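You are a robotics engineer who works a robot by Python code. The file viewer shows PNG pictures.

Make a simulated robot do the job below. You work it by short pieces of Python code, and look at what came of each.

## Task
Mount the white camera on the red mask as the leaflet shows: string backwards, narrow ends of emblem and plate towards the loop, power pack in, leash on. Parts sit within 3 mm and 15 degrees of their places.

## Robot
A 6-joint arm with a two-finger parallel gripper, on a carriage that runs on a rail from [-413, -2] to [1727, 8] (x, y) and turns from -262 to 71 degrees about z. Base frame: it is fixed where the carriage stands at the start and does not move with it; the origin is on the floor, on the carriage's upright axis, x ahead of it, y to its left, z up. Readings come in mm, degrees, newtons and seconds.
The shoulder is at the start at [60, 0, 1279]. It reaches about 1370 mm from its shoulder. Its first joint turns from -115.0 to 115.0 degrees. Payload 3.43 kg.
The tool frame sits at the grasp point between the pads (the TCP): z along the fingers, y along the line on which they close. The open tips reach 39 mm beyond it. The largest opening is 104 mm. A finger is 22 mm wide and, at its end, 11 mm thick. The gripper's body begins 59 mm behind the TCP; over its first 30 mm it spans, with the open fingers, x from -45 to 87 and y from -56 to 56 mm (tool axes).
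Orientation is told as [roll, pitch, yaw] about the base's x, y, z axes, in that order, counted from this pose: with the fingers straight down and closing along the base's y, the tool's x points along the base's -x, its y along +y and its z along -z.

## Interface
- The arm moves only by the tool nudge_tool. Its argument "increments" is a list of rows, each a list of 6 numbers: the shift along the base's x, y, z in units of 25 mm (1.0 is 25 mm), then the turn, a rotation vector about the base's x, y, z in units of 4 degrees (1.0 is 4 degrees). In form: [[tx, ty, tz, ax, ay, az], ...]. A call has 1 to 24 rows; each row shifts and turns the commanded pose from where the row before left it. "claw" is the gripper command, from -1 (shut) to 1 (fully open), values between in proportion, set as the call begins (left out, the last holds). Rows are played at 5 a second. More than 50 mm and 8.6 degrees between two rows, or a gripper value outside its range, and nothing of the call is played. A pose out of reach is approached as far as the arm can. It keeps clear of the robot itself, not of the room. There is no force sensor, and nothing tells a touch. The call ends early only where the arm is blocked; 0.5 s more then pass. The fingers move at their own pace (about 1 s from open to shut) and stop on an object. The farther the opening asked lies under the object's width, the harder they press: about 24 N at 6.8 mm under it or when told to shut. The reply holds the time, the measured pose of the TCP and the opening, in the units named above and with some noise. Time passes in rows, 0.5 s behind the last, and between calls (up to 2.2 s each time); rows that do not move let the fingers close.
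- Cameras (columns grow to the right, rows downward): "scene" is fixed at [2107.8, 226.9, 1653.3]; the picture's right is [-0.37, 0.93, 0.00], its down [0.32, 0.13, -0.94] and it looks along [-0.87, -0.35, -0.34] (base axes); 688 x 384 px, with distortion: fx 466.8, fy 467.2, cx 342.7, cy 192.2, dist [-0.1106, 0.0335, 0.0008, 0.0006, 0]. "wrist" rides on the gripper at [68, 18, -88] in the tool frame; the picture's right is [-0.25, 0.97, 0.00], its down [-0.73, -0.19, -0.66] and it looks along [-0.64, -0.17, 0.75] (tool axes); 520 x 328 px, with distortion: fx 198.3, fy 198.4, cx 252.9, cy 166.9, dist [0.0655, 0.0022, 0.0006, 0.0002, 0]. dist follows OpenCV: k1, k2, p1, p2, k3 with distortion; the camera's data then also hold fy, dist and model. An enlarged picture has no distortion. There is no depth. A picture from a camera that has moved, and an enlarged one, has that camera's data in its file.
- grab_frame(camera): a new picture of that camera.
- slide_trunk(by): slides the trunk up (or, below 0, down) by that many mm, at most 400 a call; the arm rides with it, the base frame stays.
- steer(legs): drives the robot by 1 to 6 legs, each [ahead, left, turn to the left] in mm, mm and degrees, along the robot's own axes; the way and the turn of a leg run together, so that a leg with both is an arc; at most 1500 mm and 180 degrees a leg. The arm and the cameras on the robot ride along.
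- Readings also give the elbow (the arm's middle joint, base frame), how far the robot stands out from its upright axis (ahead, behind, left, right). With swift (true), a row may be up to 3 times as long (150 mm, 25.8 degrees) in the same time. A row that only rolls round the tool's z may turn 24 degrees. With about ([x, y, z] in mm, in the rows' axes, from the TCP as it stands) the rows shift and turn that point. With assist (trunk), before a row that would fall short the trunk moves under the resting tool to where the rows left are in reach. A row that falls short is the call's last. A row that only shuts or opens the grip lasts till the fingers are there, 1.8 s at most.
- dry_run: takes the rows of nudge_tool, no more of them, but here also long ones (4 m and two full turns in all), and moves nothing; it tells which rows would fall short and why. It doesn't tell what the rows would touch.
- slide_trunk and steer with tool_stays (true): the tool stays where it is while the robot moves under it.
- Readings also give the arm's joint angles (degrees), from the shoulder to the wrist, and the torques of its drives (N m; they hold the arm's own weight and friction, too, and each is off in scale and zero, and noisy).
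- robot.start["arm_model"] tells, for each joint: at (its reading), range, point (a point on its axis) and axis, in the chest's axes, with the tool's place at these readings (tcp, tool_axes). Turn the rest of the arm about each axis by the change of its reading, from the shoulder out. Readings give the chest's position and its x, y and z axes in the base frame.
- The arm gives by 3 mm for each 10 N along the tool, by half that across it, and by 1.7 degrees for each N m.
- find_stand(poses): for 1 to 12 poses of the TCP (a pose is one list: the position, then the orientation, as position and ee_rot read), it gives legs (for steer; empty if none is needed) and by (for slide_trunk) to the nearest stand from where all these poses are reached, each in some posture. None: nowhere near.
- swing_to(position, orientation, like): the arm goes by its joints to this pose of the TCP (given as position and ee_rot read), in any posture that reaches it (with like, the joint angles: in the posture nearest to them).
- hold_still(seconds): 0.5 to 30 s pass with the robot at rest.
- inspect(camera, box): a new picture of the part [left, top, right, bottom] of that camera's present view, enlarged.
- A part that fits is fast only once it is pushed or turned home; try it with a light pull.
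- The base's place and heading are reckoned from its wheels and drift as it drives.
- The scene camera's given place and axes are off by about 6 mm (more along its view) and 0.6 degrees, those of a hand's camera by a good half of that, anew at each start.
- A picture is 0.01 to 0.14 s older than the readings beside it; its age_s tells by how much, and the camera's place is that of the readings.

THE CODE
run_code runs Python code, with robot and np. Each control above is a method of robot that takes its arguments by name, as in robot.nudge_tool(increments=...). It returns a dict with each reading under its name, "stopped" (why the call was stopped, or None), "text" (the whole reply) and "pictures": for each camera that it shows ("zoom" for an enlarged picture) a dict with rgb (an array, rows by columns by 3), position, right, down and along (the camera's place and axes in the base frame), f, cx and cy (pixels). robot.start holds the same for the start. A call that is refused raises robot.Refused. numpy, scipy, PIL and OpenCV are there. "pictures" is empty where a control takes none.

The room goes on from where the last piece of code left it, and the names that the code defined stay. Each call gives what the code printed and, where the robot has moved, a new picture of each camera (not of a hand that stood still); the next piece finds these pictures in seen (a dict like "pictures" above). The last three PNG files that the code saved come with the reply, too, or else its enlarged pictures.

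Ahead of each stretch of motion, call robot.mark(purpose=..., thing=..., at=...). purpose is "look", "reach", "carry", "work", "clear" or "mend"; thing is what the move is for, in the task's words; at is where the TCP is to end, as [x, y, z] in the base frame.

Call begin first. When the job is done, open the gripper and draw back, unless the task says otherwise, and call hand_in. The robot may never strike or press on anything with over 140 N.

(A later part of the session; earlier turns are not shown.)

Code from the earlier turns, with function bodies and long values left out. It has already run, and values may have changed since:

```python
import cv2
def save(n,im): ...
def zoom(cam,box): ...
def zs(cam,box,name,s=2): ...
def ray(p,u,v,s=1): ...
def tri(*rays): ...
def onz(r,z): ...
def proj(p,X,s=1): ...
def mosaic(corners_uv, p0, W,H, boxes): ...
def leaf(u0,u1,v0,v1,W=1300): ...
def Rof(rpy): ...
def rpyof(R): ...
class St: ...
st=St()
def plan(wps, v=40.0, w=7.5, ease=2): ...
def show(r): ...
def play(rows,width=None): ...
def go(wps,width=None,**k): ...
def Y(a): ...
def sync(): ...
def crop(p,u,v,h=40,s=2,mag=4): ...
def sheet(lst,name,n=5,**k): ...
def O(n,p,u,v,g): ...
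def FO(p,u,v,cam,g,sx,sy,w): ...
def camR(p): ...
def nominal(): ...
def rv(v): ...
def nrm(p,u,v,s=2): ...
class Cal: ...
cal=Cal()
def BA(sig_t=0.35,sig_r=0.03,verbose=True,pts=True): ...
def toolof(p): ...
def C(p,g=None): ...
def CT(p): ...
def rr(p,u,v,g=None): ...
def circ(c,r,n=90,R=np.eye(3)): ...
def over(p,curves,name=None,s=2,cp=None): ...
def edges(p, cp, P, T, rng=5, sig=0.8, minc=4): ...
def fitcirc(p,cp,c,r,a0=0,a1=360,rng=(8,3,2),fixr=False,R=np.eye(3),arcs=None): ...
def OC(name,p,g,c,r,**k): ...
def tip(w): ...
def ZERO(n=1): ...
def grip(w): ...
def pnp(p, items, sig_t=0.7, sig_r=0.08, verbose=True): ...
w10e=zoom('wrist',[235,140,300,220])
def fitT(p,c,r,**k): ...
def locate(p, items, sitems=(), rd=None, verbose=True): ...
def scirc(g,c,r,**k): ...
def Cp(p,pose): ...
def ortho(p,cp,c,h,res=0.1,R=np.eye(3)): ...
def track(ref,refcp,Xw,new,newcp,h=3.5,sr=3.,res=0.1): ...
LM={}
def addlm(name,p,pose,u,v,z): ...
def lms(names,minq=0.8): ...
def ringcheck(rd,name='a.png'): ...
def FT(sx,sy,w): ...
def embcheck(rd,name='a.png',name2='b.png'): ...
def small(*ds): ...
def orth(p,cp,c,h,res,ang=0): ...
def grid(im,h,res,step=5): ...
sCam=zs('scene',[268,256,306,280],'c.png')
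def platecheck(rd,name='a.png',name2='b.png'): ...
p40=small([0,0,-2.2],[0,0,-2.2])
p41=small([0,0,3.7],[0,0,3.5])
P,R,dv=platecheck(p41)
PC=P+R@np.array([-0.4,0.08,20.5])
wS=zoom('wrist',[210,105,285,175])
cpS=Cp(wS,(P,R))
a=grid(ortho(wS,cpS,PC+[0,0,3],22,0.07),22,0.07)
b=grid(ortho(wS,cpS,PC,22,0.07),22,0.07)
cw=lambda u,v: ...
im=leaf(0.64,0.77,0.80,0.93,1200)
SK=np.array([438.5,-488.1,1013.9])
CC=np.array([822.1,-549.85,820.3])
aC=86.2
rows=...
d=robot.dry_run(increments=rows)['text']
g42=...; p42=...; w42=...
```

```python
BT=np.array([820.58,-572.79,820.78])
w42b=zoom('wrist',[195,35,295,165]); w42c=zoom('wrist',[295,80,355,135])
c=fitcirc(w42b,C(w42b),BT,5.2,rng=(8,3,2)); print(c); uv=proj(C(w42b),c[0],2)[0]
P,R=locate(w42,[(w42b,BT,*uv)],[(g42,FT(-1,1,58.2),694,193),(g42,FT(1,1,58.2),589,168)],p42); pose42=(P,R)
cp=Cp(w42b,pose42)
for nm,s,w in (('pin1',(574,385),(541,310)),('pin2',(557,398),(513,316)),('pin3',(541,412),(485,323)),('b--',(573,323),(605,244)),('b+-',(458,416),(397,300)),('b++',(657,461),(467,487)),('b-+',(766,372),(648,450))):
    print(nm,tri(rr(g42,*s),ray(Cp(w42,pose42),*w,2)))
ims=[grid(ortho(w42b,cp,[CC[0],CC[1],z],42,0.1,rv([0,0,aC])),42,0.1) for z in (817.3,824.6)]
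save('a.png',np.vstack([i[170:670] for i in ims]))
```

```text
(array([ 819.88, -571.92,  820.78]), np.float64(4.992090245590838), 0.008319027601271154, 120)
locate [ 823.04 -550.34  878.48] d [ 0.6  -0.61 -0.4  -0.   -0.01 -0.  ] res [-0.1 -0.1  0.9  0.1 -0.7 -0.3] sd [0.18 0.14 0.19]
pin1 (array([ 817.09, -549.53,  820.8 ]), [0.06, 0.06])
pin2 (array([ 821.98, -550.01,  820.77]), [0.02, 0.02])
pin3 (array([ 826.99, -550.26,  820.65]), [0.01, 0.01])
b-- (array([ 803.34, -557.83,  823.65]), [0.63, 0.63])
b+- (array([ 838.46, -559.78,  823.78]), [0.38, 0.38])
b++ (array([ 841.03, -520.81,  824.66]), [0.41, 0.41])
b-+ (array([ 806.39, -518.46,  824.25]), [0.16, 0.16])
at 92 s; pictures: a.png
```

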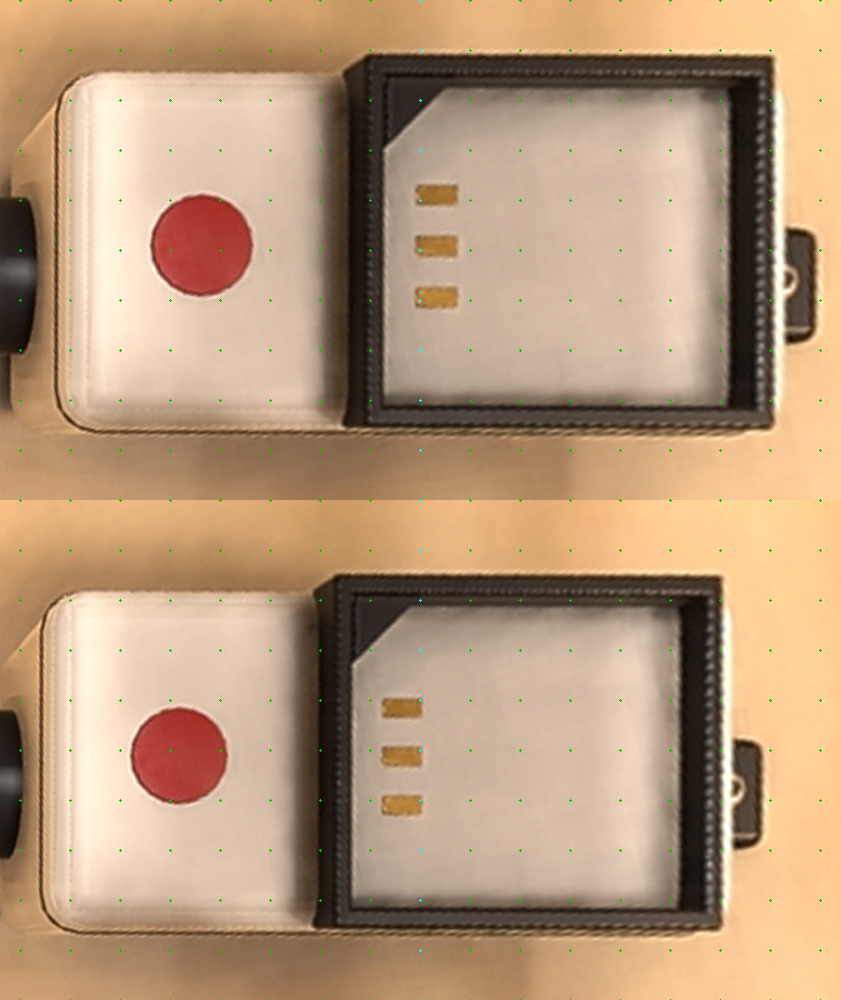

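```python
robot.mark(purpose='reach',thing='white camera',at=[822,-549.9,825])
p43=go([(st.p+np.array([822.05,-549.9,825])-P,st.R)],v=17,width=47)
p44=grip(29)
w44=zs('wrist',[160,40,340,230],'a.png'); g44=zs('scene',[262,250,312,282],'b.png')
print(toolof(w44)[0])
```

```text
t 93.1 pos [819.8, -549.8, 826.0] rot [0.1, 0.0, 86.4] w 46.2 stopped None
  cmd [ 822.41 -550.21  826.52] [ 0.   0.  86.2] q [-2.2, 56.3, 0.0, 84.1, 0.0, 39.7, -120.0] tau [0.59, -49.0, 0.04, -7.82, -0.04, -0.05, 0.03]
t 94.2 pos [819.7, -549.8, 826.1] rot [0.1, 0.0, 86.4] w 36.3 stopped None
  cmd [ 822.41 -550.21  826.52] [ 0.   0.  86.2] q [-2.2, 56.3, 0.0, 84.2, 0.0, 39.6, -120.0] tau [0.35, -48.54, -0.22, -7.99, -0.04, -0.05, 0.02]
[ 820.03 -549.51  825.71]
at 94 s; pictures: scene, wrist, a.png, b.png
```

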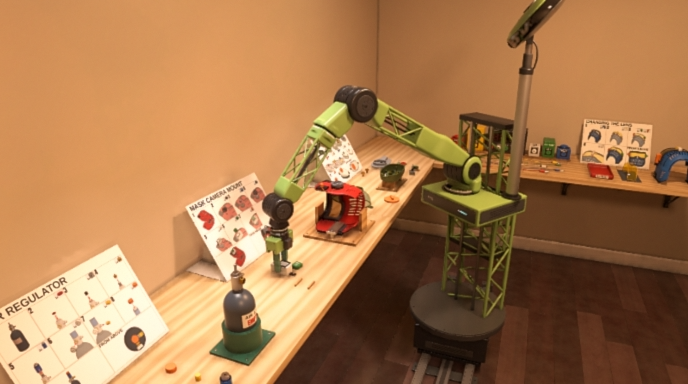

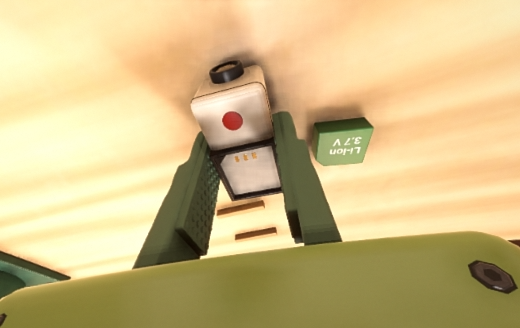

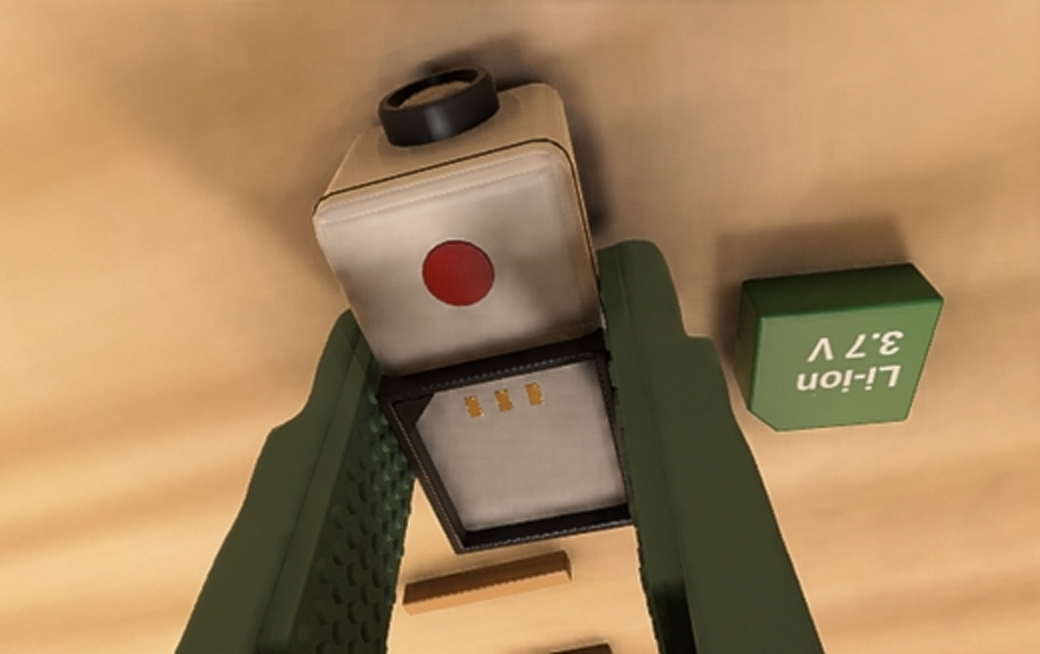

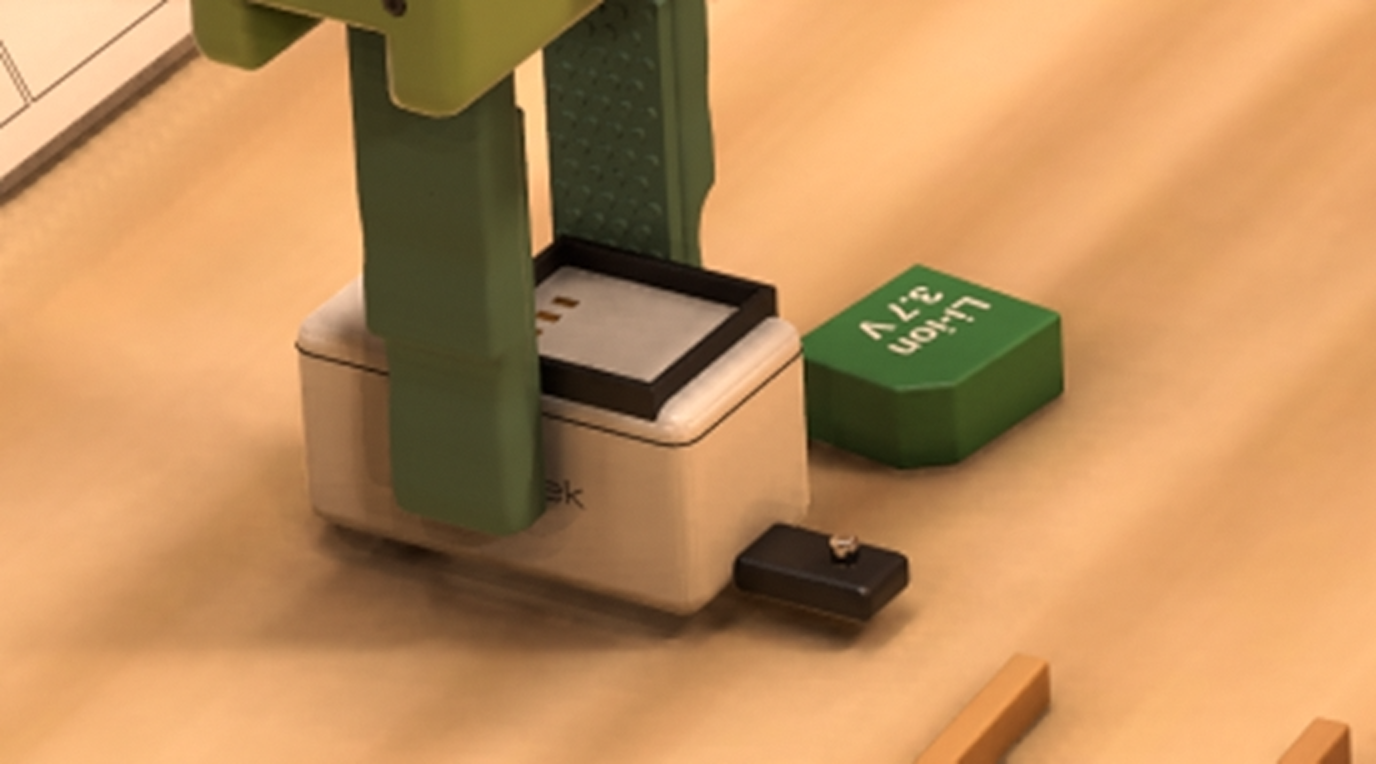

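```python
w44b=zoom('wrist',[305,105,385,175]); w44c=zoom('wrist',[195,95,295,205])
ZC=5.1
bt=fitT(w44c,[22.8,0,ZC-0.1],5.0,rng=(10,3,2)); print(bt)
pins=[onz(ray(CT(w44),u,v,2),ZC) for u,v in ((473,406),(503,400),(533,394))]; print(pins)
tp,tR=toolof(w44); print(tri(ray(C(w44),533,394,2),rr(g44,564,302)),tri(ray(C(w44),503,400,2),rr(g44,547,316)))
CTc=(pins[1]+bt[0]-[22.8,0,-0.1])/2; print(CTc)
Rc=Y(-0.3); tgt=SK+[0,0,40.6]-Rc@CTc; print(tgt)
rows=plan([(st.p+[0,0,16],st.R),(st.p+[-12,3,70],Y(80)),([660,-520,1045],Y(40)),([550,-495,1098],Y(12)),([455,-488,1096],Y(0.5)),(tgt+[2.5,-0.7,26],Rc),(tgt+[2,-0.7,9],Rc)],v=33,w=8.3,ease=3)
d=robot.dry_run(increments=rows)['text']; print(len(rows),d)
if 'every row' in d and len(rows)<=24:
    robot.mark(purpose='carry',thing='white camera',at=list(tgt))
    p45=play(rows)
    w45=zs('wrist',[130,20,370,210],'a.png')
    g45=zs('scene',[316,166,356,198],'b.png')
```

```text
(array([22.93, -0.04,  5.  ]), np.float64(5.01345273531328), 0.24616403970746586, 120)
[array([ 0.05, -5.09,  5.1 ]), array([ 0.03, -0.09,  5.1 ]), array([0.01, 4.84, 5.1 ])]
(array([ 815.55, -549.65,  820.46]), [0.6, 0.6]) (array([ 820.45, -549.93,  820.45]), [0.55, 0.55])
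[ 0.08 -0.06  5.1 ]
[ 438.58 -488.04 1059.6 ]
20 every row is in reach
t 98.7 pos [437.7, -488.5, 1067.3] rot [-0.1, -0.1, 0.1] w 36.3 stopped None
  cmd [ 440.58 -488.74 1068.6 ] [ 0.   0.  -0.3] q [13.4, 22.3, 0.0, 124.3, 0.2, 33.1, -49.4] tau [0.71, -27.2, -0.06, -6.95, -0.01, -0.01, -0.02]
at 99 s; pictures: scene, wrist, a.png, b.png
```

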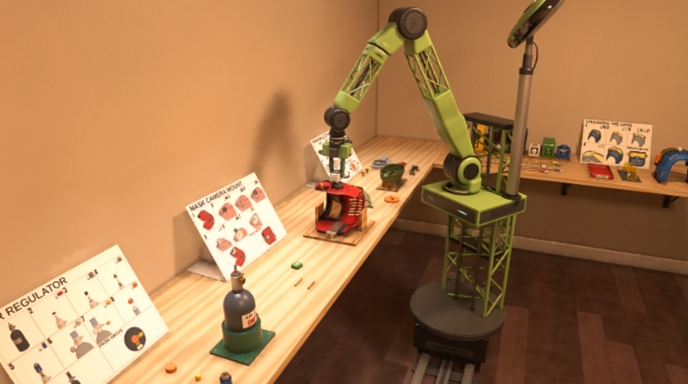

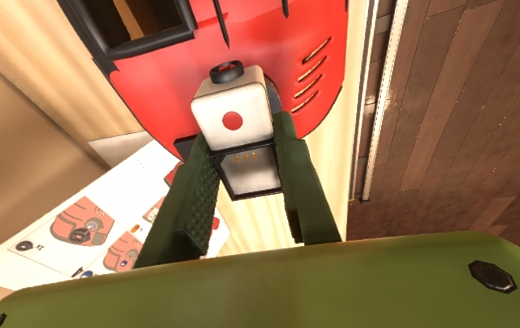

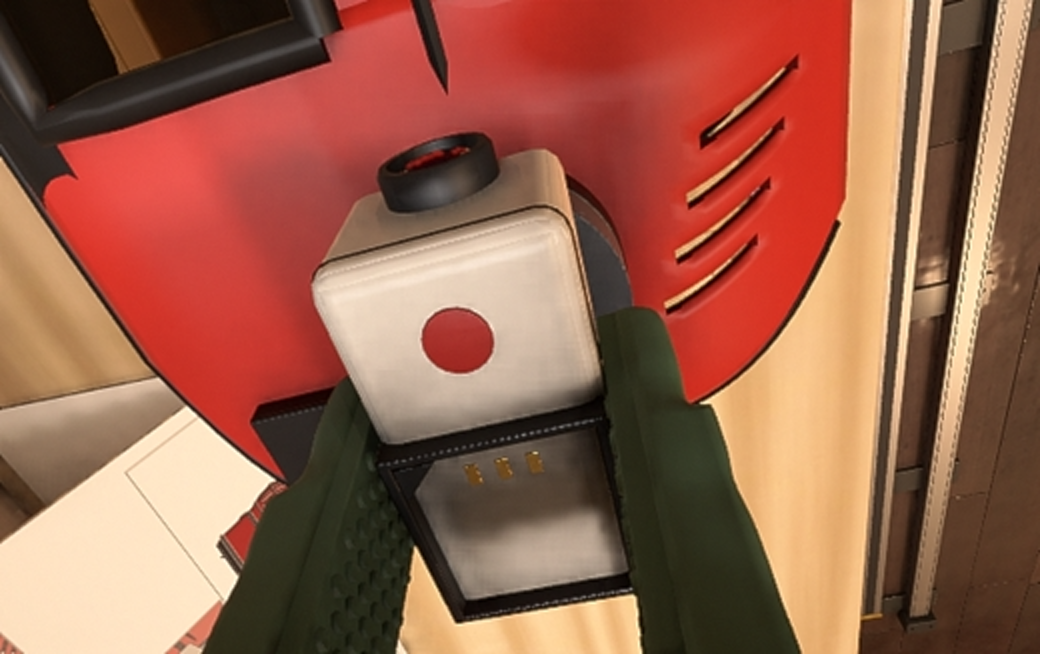

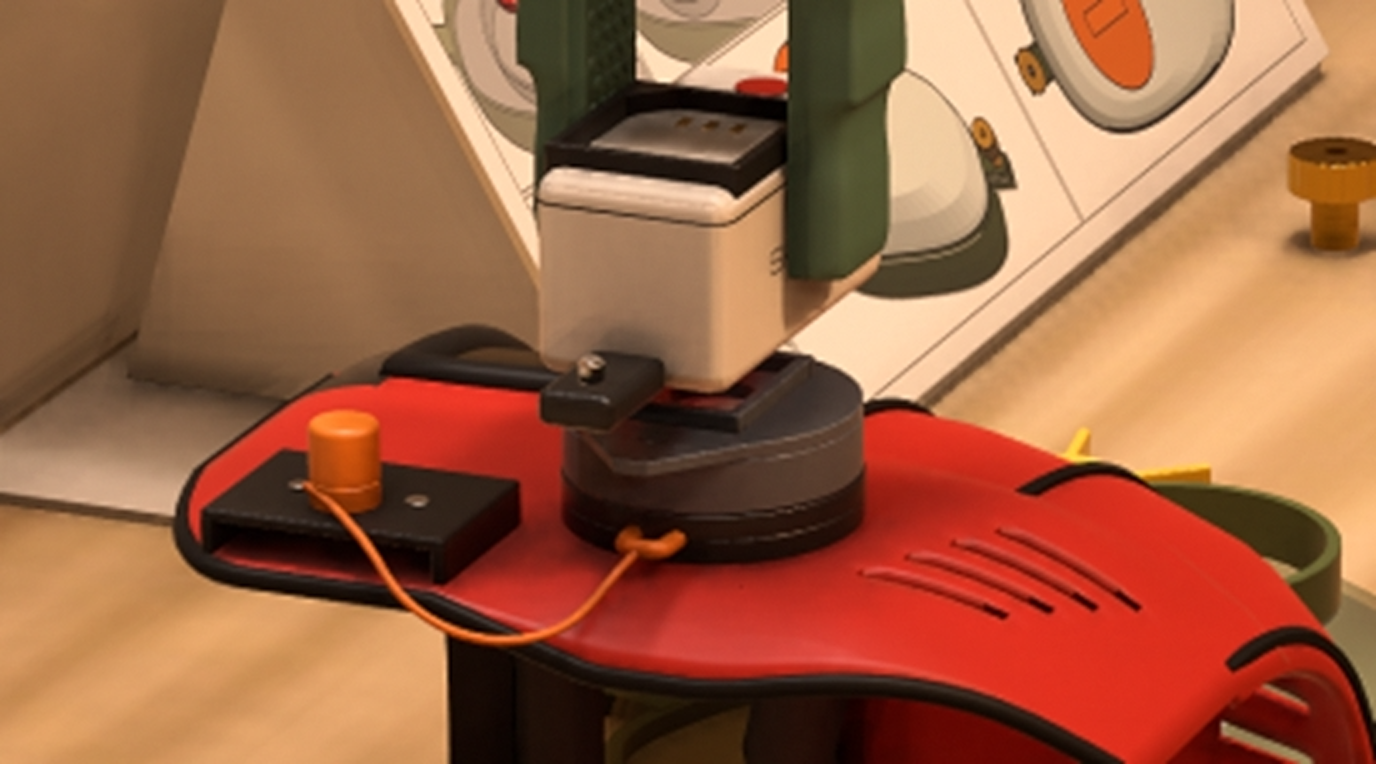

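```python
gz=zs('scene',[322,168,346,188],'a.png')
base,items=lms(['v3','v4','r1','vis'])
items2=items+[(w45,'v1',667,314),(w45,'v2',678,262),(w45,'hc1',254,421)]
P,R=locate(base,items,(),p45); P,R=locate(base,items2,(),p45)
wz=zoom('wrist',[195,95,295,205]); print(fitT(wz,bt[0],5.0,rng=(3,2)))
TP=np.array([-52.0,-0.06,32.5])
print(proj(C(gz),[P+R@CTc,P+R@TP,P+R@FT(-1,1,36.3)],2))
```

```text
lost v4 0.56
locate [ 438.24 -487.69 1067.57] d [-0.22 -0.06 -0.06 -0.    0.   -0.  ] res [ 0.  -0.1 -0.2  0.2  0.1 -0.2] sd [0.15 0.16 0.43]
locate [ 438.18 -487.68 1068.85] d [-0.29 -0.06  1.23 -0.01 -0.02 -0.06] res [-1.1 -2.4  0.3 -1.   1.4 -1.1 -0.1  0.8 -0.1  3.3 -0.7  1. ] sd [0.14 0.13 0.27]
(array([22.88, -0.05,  5.  ]), np.float64(5.011219385046556), 0.23480147230464032, 120)
[[777.85 179.52]
 [630.93 478.71]
 [875.19 366.32]]
at 99 s; pictures: a.png
```

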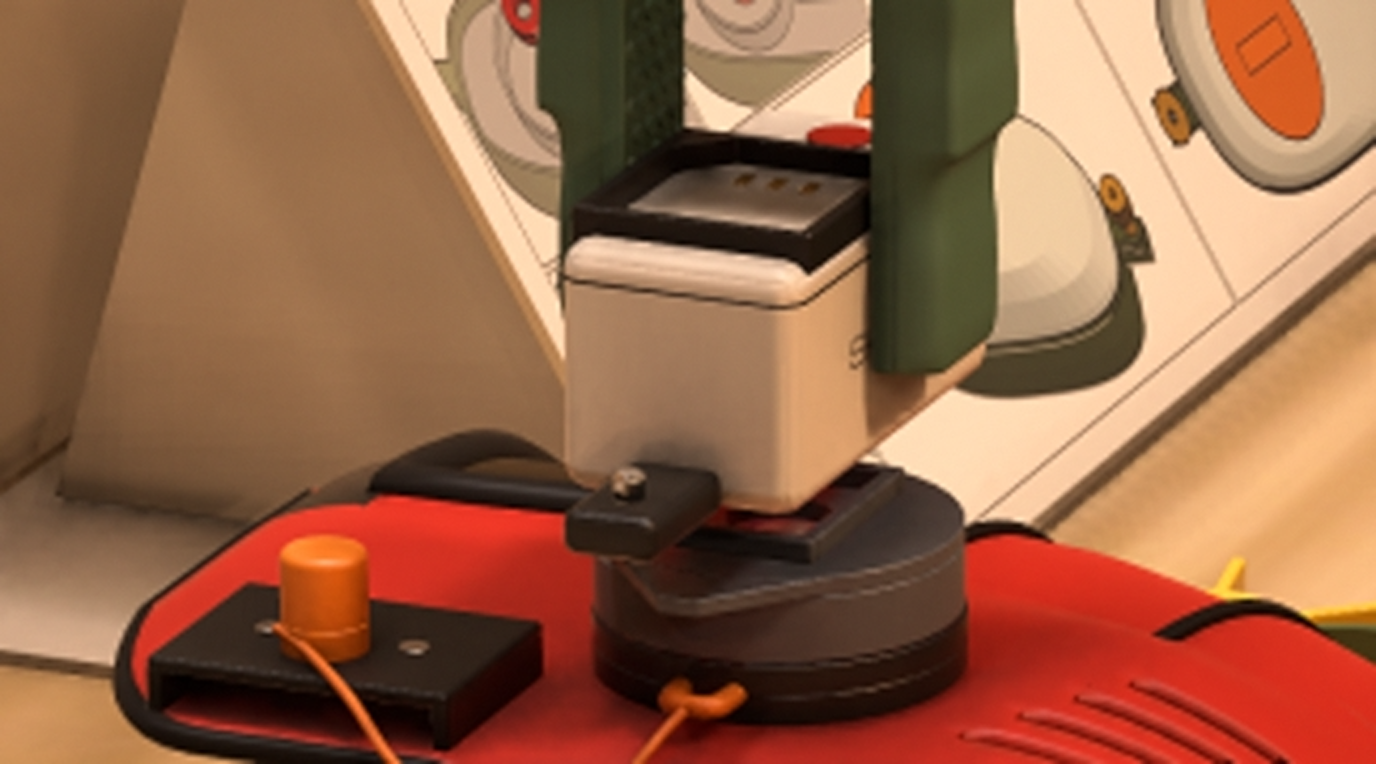

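```python
def rect(c,lx,ly,R=np.eye(3)): return np.array(c)+np.array([[1,1,0],[1,-1,0],[-1,-1,0],[-1,1,0],[1,1,0]])*[lx/2,ly/2,0]@R.T
def t2d(ref,new,u,v,h=18,sr=60):
    a=cv2.resize(ref['rgb'],None,fx=2,fy=2,interpolation=cv2.INTER_CUBIC).astype(np.float32); b=cv2.resize(new['rgb'],None,fx=2,fy=2,interpolation=cv2.INTER_CUBIC).astype(np.float32)
    u,v=int(u),int(v); x0,y0=max(0,u-h-sr),max(0,v-h-sr)
    m=cv2.matchTemplate(b[y0:v+h+sr+1,x0:u+h+sr+1],a[v-h:v+h+1,u-h:u+h+1],cv2.TM_CCOEFF_NORMED); iy,ix=np.unravel_index(m.argmax(),m.shape)
    return x0+ix+h,y0+iy+h,float(m.max())
gref=gz; SP=[(CTc,778,183),(TP,629,481),(FT(-1,1,36.3),872,370)]
P,R=locate(base,items2,[(gz,)+s for s in SP],p45)
for n,u,v,z in (('v1',667,314,cal.X['v1'][2]),('v2',678,262,cal.X['v2'][2]),('hc1',254,421,cal.X['hc1'][2])): addlm(n,w45,(P,R),u,v,z)
def camcheck(rd,name='a.png'):
    base,items=lms(['v1','v2','v3','r1','vis','hc1'])
    g=zoom('scene',[322,168,346,188]); si=[]
    for T,u,v in SP[:2]:
        a=t2d(gref,g,u,v,h=45 if T is CTc else 22,sr=90); si.append((g,T,a[0],a[1]))
        if a[2]<0.85: print('weak',a)
    P,R=locate(base,items,si,rd)
    F=P+R@(CTc+[0,0,40.6]); print('foot-socket',F-SK,'rpy',rpyof(R))
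    wz=zoom('wrist',[195,95,295,205]); print('button in hand',fitT(wz,bt[0],5.0,rng=(3,2))[0])
    over(g,[rect(F,28.6,18.6,R),rect(SK+[0,0,3],29.6,19.4),rect(SK+[0,0,3],34.4,24.2),circ(SK,26.07)],name); return P,R,F-SK
P,R,dv=camcheck(p45)
```

```text
locate [ 438.3  -487.76 1068.51] d [-0.17 -0.14  0.88 -0.   -0.02 -0.08] res [-0.5 -2.5  0.2 -1.3  1.  -1.5  0.4  0.9  0.4  3.3 -1.1  1.5 -0.5 -0.5
  0.6  0.2  1.3 -0.6] sd [0.11 0.11 0.13]
locate [ 438.11 -487.77 1068.29] d [-0.35 -0.15  0.66  0.01 -0.02 -0.06] res [-0.4  0.6 -0.5  0.7 -0.2 -1.2  0.5 -0.1  1.3 -0.3 -0.4 -0.1 -0.3  0.1
  0.9  0.8] sd [0.11 0.11 0.15]
foot-socket [-0.32  0.19  8.69] rpy [-0.09 -0.19 -0.05]
button in hand [22.88 -0.05  5.  ]
at 99 s; pictures: a.png
```

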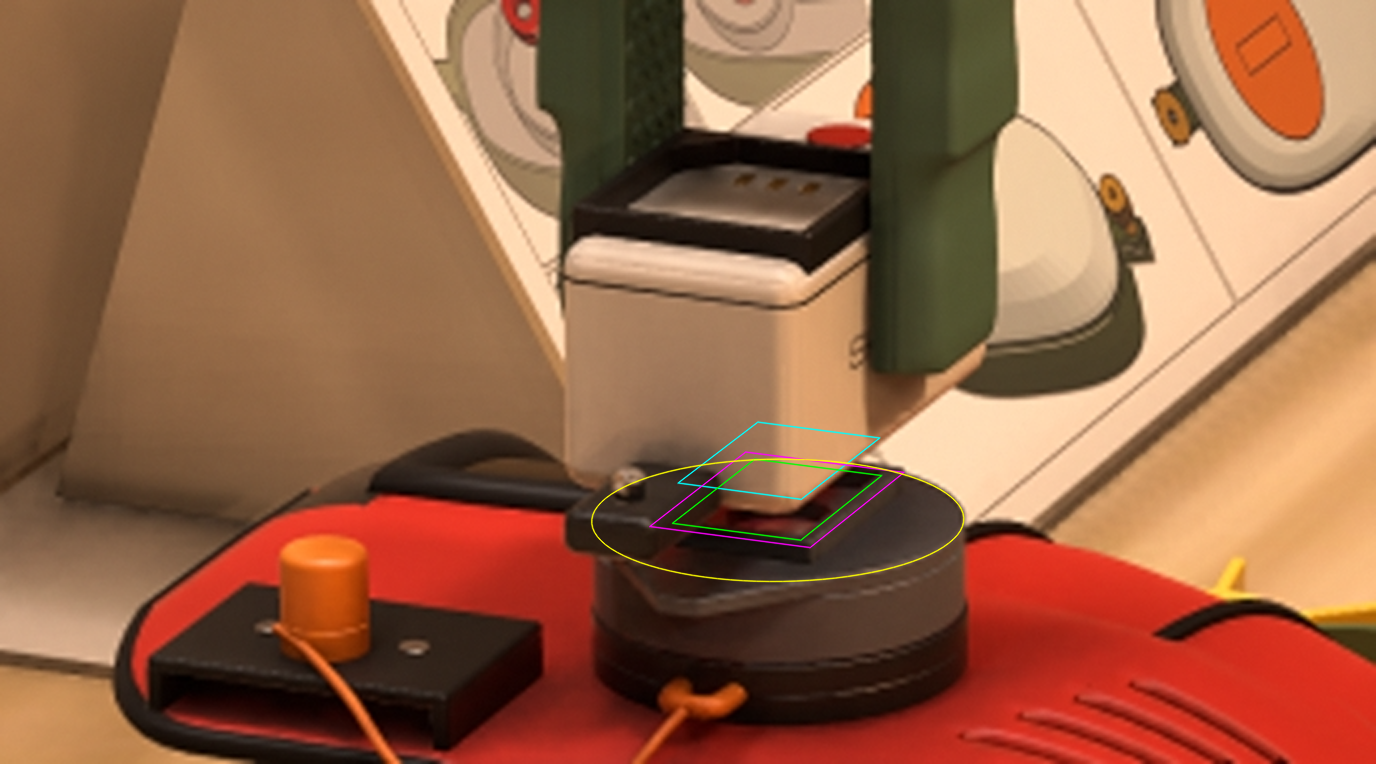

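```python
p46=small([0.15,-0.1,-2.4],[0.1,0,-2.2])
P,R,dv=camcheck(p46,'b.png')
if np.abs(dv[:2]).max()<1.3:
    p47=small([-0.75*dv[0],-0.75*dv[1],-(dv[2]-3.3)],[0,0,-1.8],[0,0,-1.8])
    P,R,dv=camcheck(p47)
```

```text
t 99.4 pos [438.6, -486.6, 1062.5] rot [-0.1, -0.1, 0.1] w 36.3 stopped None
  cmd [ 440.83 -488.84 1064.  ] [ 0.   0.  -0.3] q [13.4, 22.7, 0.0, 124.5, 0.2, 32.5, -49.4] tau [0.53, -28.46, -0.05, -7.21, -0.03, 0.11, -0.03]
locate [ 438.29 -488.09 1063.36] d [-0.86 -0.61  0.16 -0.01 -0.03 -0.06] res [-1.3  0.5 -0.7  0.7 -0.8 -0.9  0.6 -0.   1.4  0.1  0.1 -0.8 -1.   0.6
  0.3  0.9] sd [0.11 0.11 0.15]
foot-socket [-0.14 -0.12  3.76] rpy [-0.09 -0.18 -0.03]
button in hand [22.88 -0.05  5.  ]
t 100.2 pos [439.2, -487.7, 1059.7] rot [-0.1, -0.1, 0.1] w 36.3 stopped None
  cmd [ 440.94 -488.74 1059.94] [ 0.   0.  -0.3] q [13.4, 22.9, 0.0, 124.8, 0.1, 32.1, -49.4] tau [-0.79, -27.23, -0.05, -6.05, 0.39, 0.54, -0.05]
locate [ 438.13 -487.79 1060.16] d [-0.59 -0.49  0.27  0.05 -0.02 -0.1 ] res [-1.2  0.4  0.1  0.1 -0.1 -1.3  1.1 -0.3  1.7 -0.3  0.4 -0.7  1.   0.5
  2.4  1.6] sd [0.11 0.11 0.15]
foot-socket [-0.33  0.22  0.56] rpy [-0.05 -0.15 -0.05]
button in hand [22.88 -0.05  5.  ]
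at 100 s; pictures: scene, wrist, b.png, a.png
```

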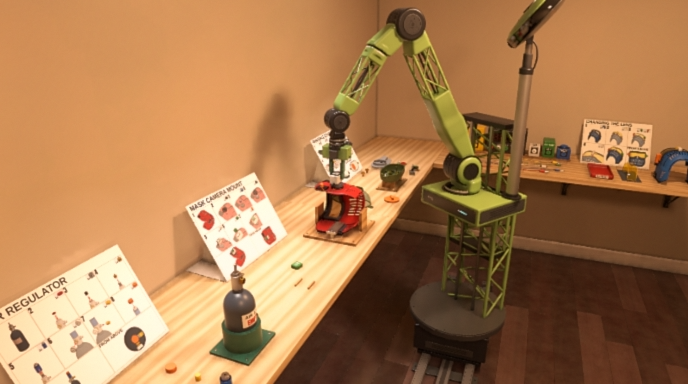

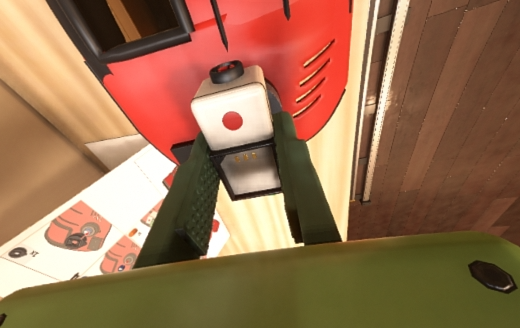

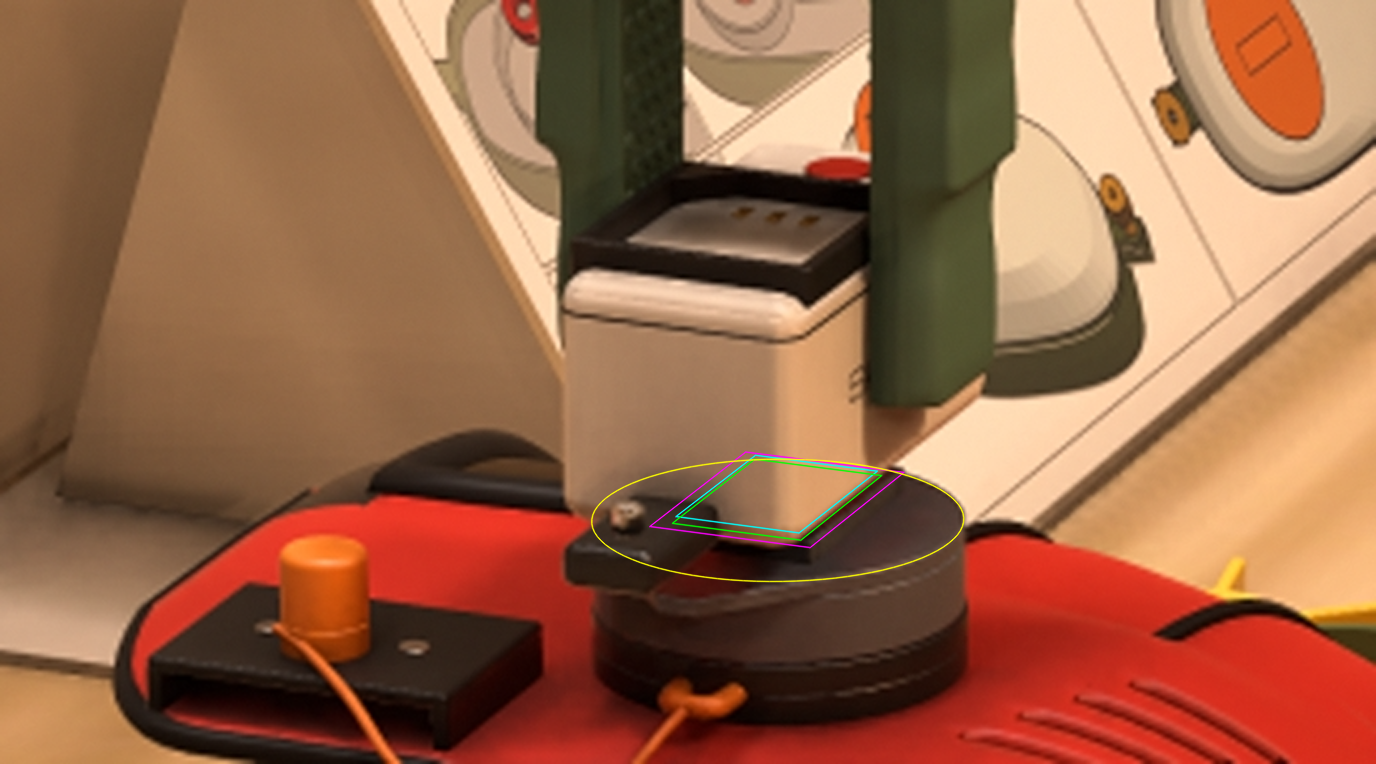

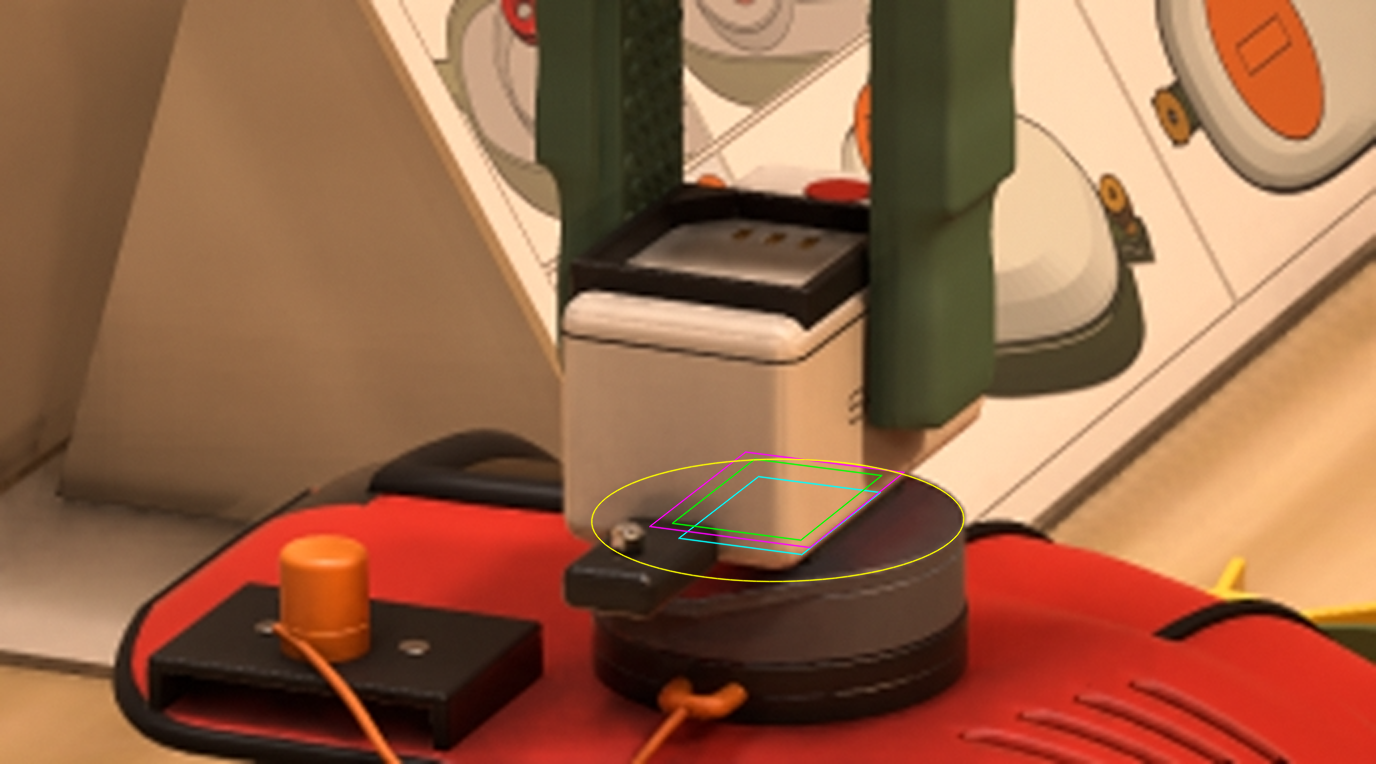

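```python
robot.mark(purpose='work',thing='white camera',at=[438.3,-488,1059.6])
p48=small([0,0,-2.2],[0,0,-2.0])
P,R,dv=camcheck(p48,'b.png')
p49=small([0,0,4.0],[0,0,3.6])
P,R,dv=camcheck(p49)
```

```text
t 100.7 pos [439.1, -487.9, 1059.8] rot [-0.1, -0.1, 0.1] w 36.3 stopped None
  cmd [ 440.94 -488.74 1055.74] [ 0.   0.  -0.3] q [13.4, 23.0, 0.0, 124.7, 0.1, 32.1, -49.4] tau [0.43, -21.35, 0.17, -3.7, 0.07, 0.1, -0.03]
locate [ 437.98 -487.82 1060.17] d [-0.62 -0.36  0.21 -0.   -0.02 -0.07] res [-1.3  1.  -0.3  0.9 -0.1 -1.1  0.5 -0.2  1.  -0.3 -0.4 -0.4 -0.6 -0.3
  0.3  0.9] sd [0.11 0.11 0.15]
foot-socket [-0.49  0.14  0.57] rpy [-0.09 -0.14 -0.02]
button in hand [22.88 -0.06  5.  ]
t 101.3 pos [439.3, -488.0, 1059.9] rot [-0.1, 0.0, 0.1] w 36.3 stopped None
  cmd [ 440.94 -488.74 1063.34] [ 0.   0.  -0.3] q [13.3, 22.9, 0.0, 124.7, 0.0, 32.4, -49.2] tau [-1.17, -31.65, -0.05, -9.49, 0.75, -0.27, -0.17]
locate [ 438.13 -487.89 1060.23] d [-0.59  0.48  0.17  0.01 -0.03 -0.07] res [-1.4  1.1  0.   0.4 -0.1 -1.   0.7  0.2  1.  -0.6 -0.2 -0.4 -0.5 -0.4
  0.4  1.1] sd [0.11 0.11 0.15]
foot-socket [-0.43  0.11  0.63] rpy [-0.04 -0.02 -0.07]
button in hand [22.88 -0.05  5.  ]
at 101 s; pictures: scene, wrist, b.png, a.png
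```

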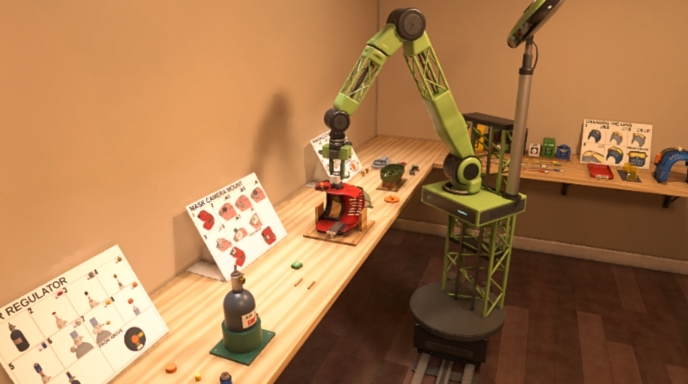

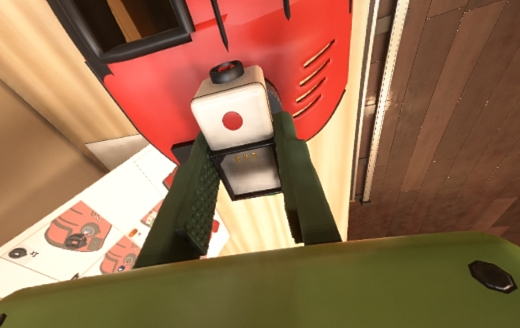

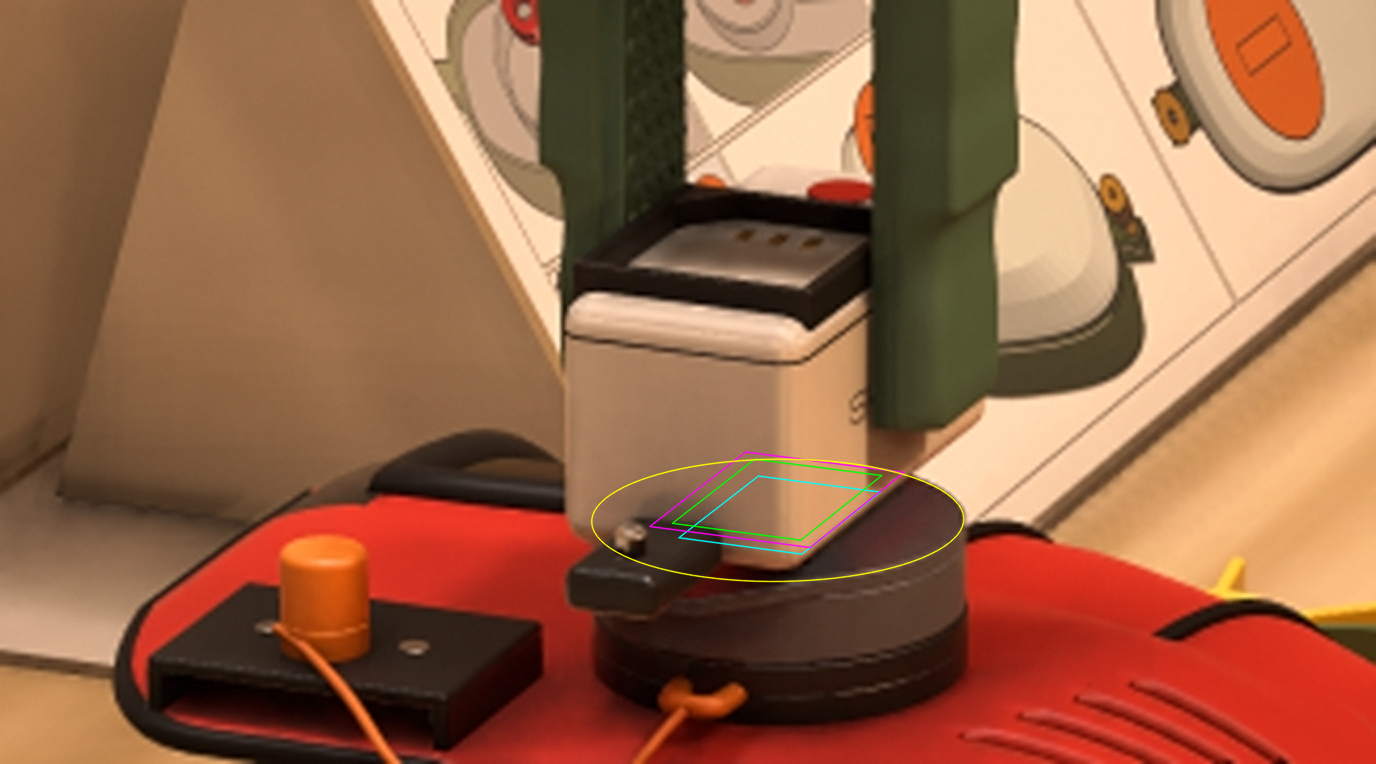

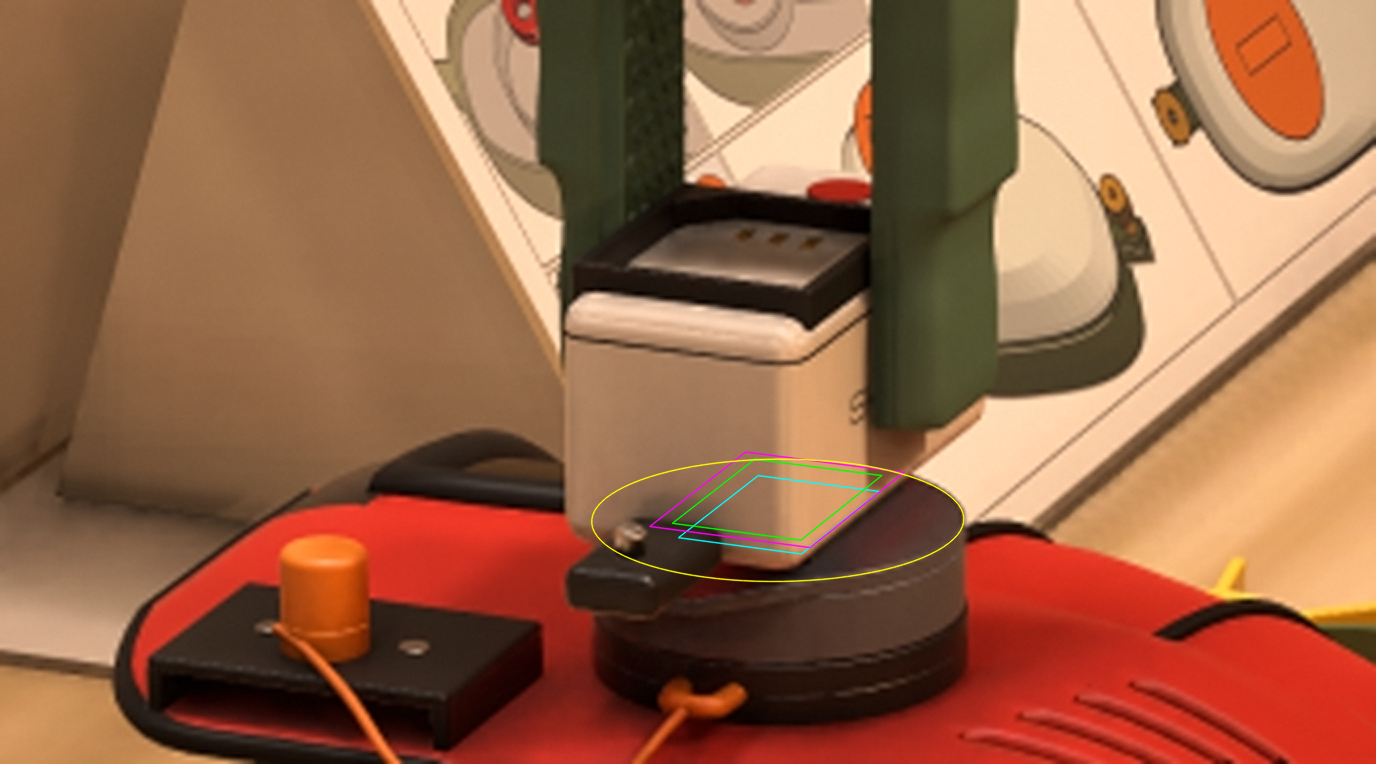

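```python
pose49=(P,R); CM=P+R@CTc; PG=P+R@TP; print('cam top',CM,'peg',PG)
wB_=zoom('wrist',[200,135,295,205]); cpB=Cp(wB_,pose49)
a=grid(ortho(wB_,cpB,CM+[11,0,4],23,0.07),23,0.07); b=grid(ortho(wB_,cpB,CM+[11,0,0],23,0.07),23,0.07)
save('a.png',np.hstack([a,b]))
wBt=zoom('wrist',[195,95,295,165]); LM['btn']=(wBt,Cp(wBt,pose49),P+R@np.array([22.88,-0.05,5.0]))
sK=zs('scene',[286,257,308,273],'b.png')
save('c.png',np.hstack([cv2.resize(w44b['rgb'],None,fx=2,fy=2,interpolation=cv2.INTER_CUBIC)]))
```

```text
cam top [ 438.06 -487.96 1055.13] peg [ 490.14 -488.04 1027.75]
at 101 s; pictures: a.png, b.png, c.png
```

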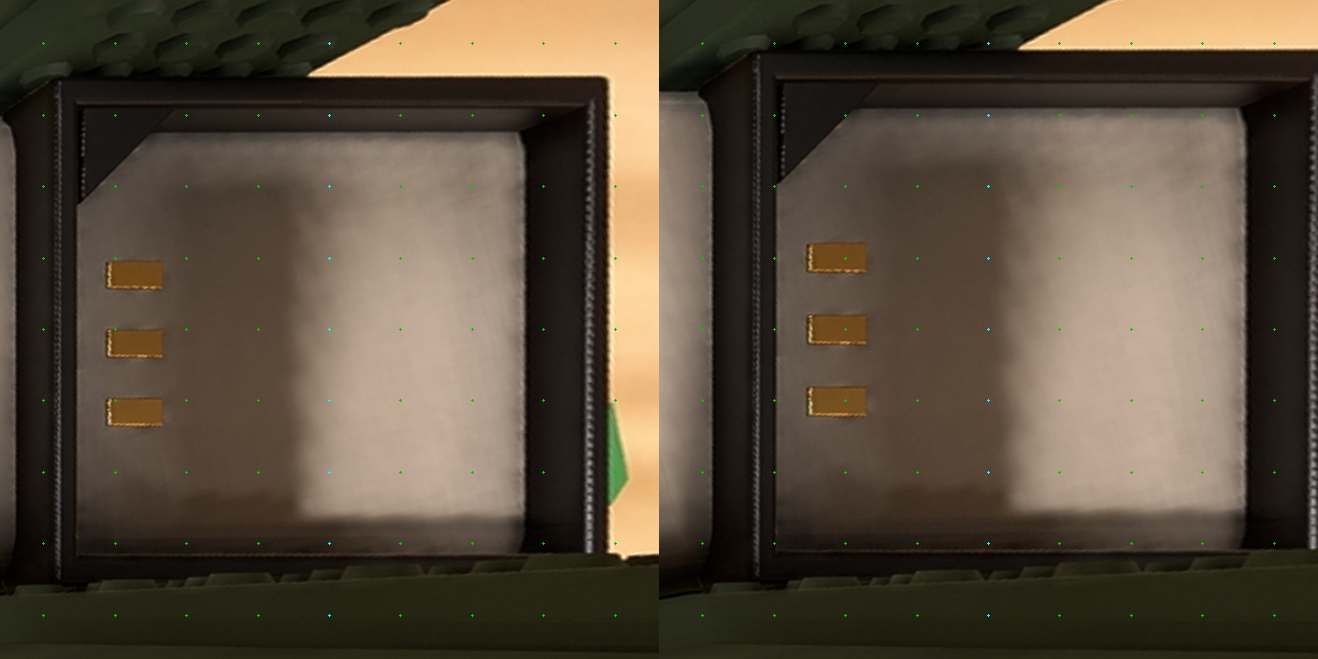

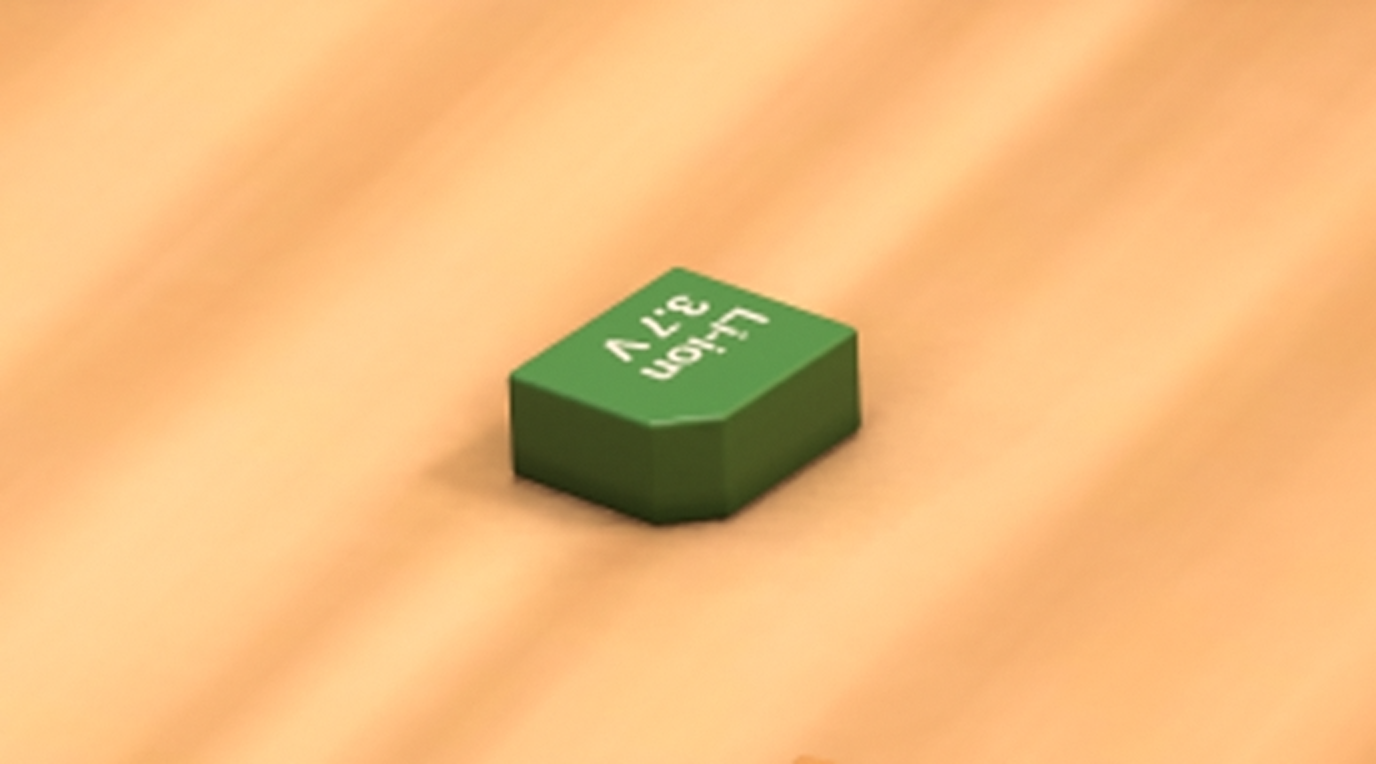

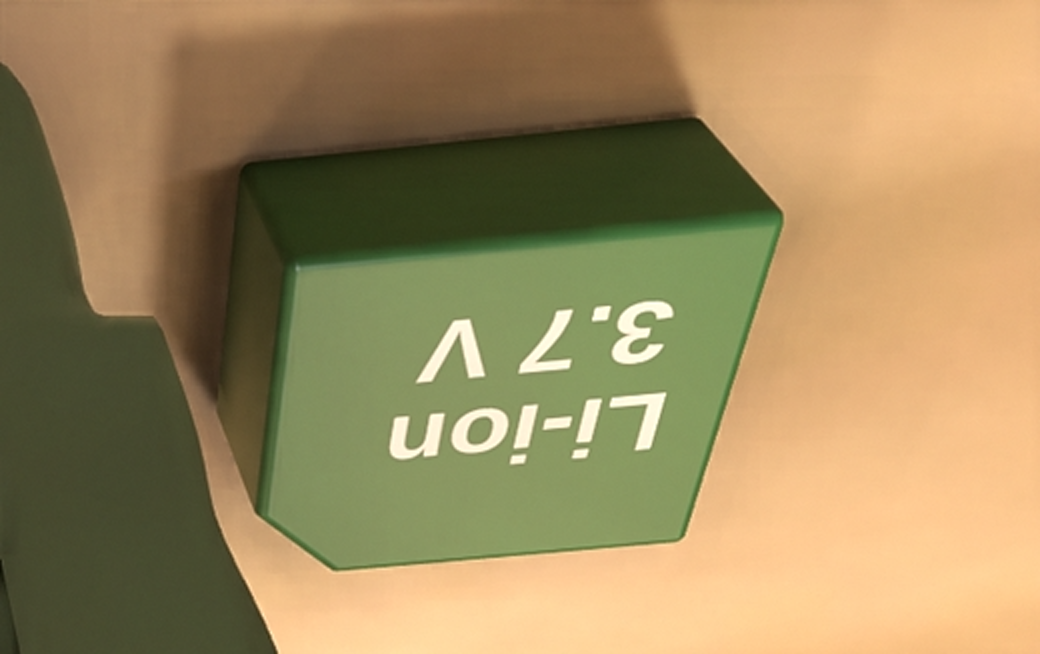

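```python
BAY=CM+[11.15,0,0]
K={}
for nm,s,w in (('--',(677,266),(783,214)),('-+',(857,331),(684,540)),('c1',(724,420),(333,571)),('c2',(652,426),(257,514)),('+-',(510,375),(288,264))):
    K[nm]=tri(rr(sK,*s),rr(w44b,*w)); print(nm,K[nm]); K[nm]=K[nm][0]
KC=(K['-+']+K['+-'])/2
for a,b in (('--','+-'),('-+','c1'),('--','-+'),('+-','c2')):
    d=K[b]-K[a]; print(a,b,np.linalg.norm(d),np.degrees(np.arctan2(d[1],d[0])))
print(KC)
```

```text
-- (array([ 742.75, -527.64,  794.53]), [0.56, 0.56])
-+ (array([ 748.59, -498.92,  794.36]), [0.86, 0.86])
c1 (array([ 775.1 , -504.11,  794.26]), [0.78, 0.78])
c2 (array([ 780.06, -511.76,  794.23]), [0.58, 0.58])
+- (array([ 775.42, -534.15,  794.37]), [0.59, 0.59])
-- +- 33.31988500907572 -11.274373672502602
-+ c1 27.0117344647409 -11.085899626262576
-- -+ 29.307609083002333 78.50096438002284
+- c2 22.863076511903987 78.30871886785431
[ 762.01 -516.54  794.37]
at 101 s; pictures: none, as the robot has not moved
```

```python
aK=-11.3; KC=np.array([762.0,-516.5,794.3])
rows=ZERO(1)+plan([(st.p+[0,0,34],st.R),([470,-490,1112],Y(-2)),([570,-498,1075],Y(-5)),([748,-515,885],Y(-10.5)),(np.r_[KC[:2],842]+[1.3,-0.8,0],Y(aK))],v=40,ease=2)
d=robot.dry_run(increments=rows)['text']; print(len(rows),d)
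if 'every row' in d:
    robot.mark(purpose='reach',thing='green power pack',at=[KC[0],KC[1],812])
    p50=play(rows,width=44)
    w50=zs('wrist',[190,75,310,170],'a.png')
    g50=zs('scene',[282,252,312,274],'b.png')
    g50b=zs('scene',[318,170,354,196],'c.png')
```

```text
16 every row is in reach
t 105.3 pos [761.6, -515.0, 839.7] rot [0.1, 0.0, -11.1] w 43.9 stopped None
  cmd [ 763.3 -517.3  842. ] [  0.    0.  -11.3] q [-1.9, 51.5, 0.0, 95.2, 0.0, 33.2, -22.8] tau [0.56, -45.27, 0.12, -6.98, 0.04, -0.02, -0.01]
at 105 s; pictures: scene, wrist, a.png, b.png, c.png
```

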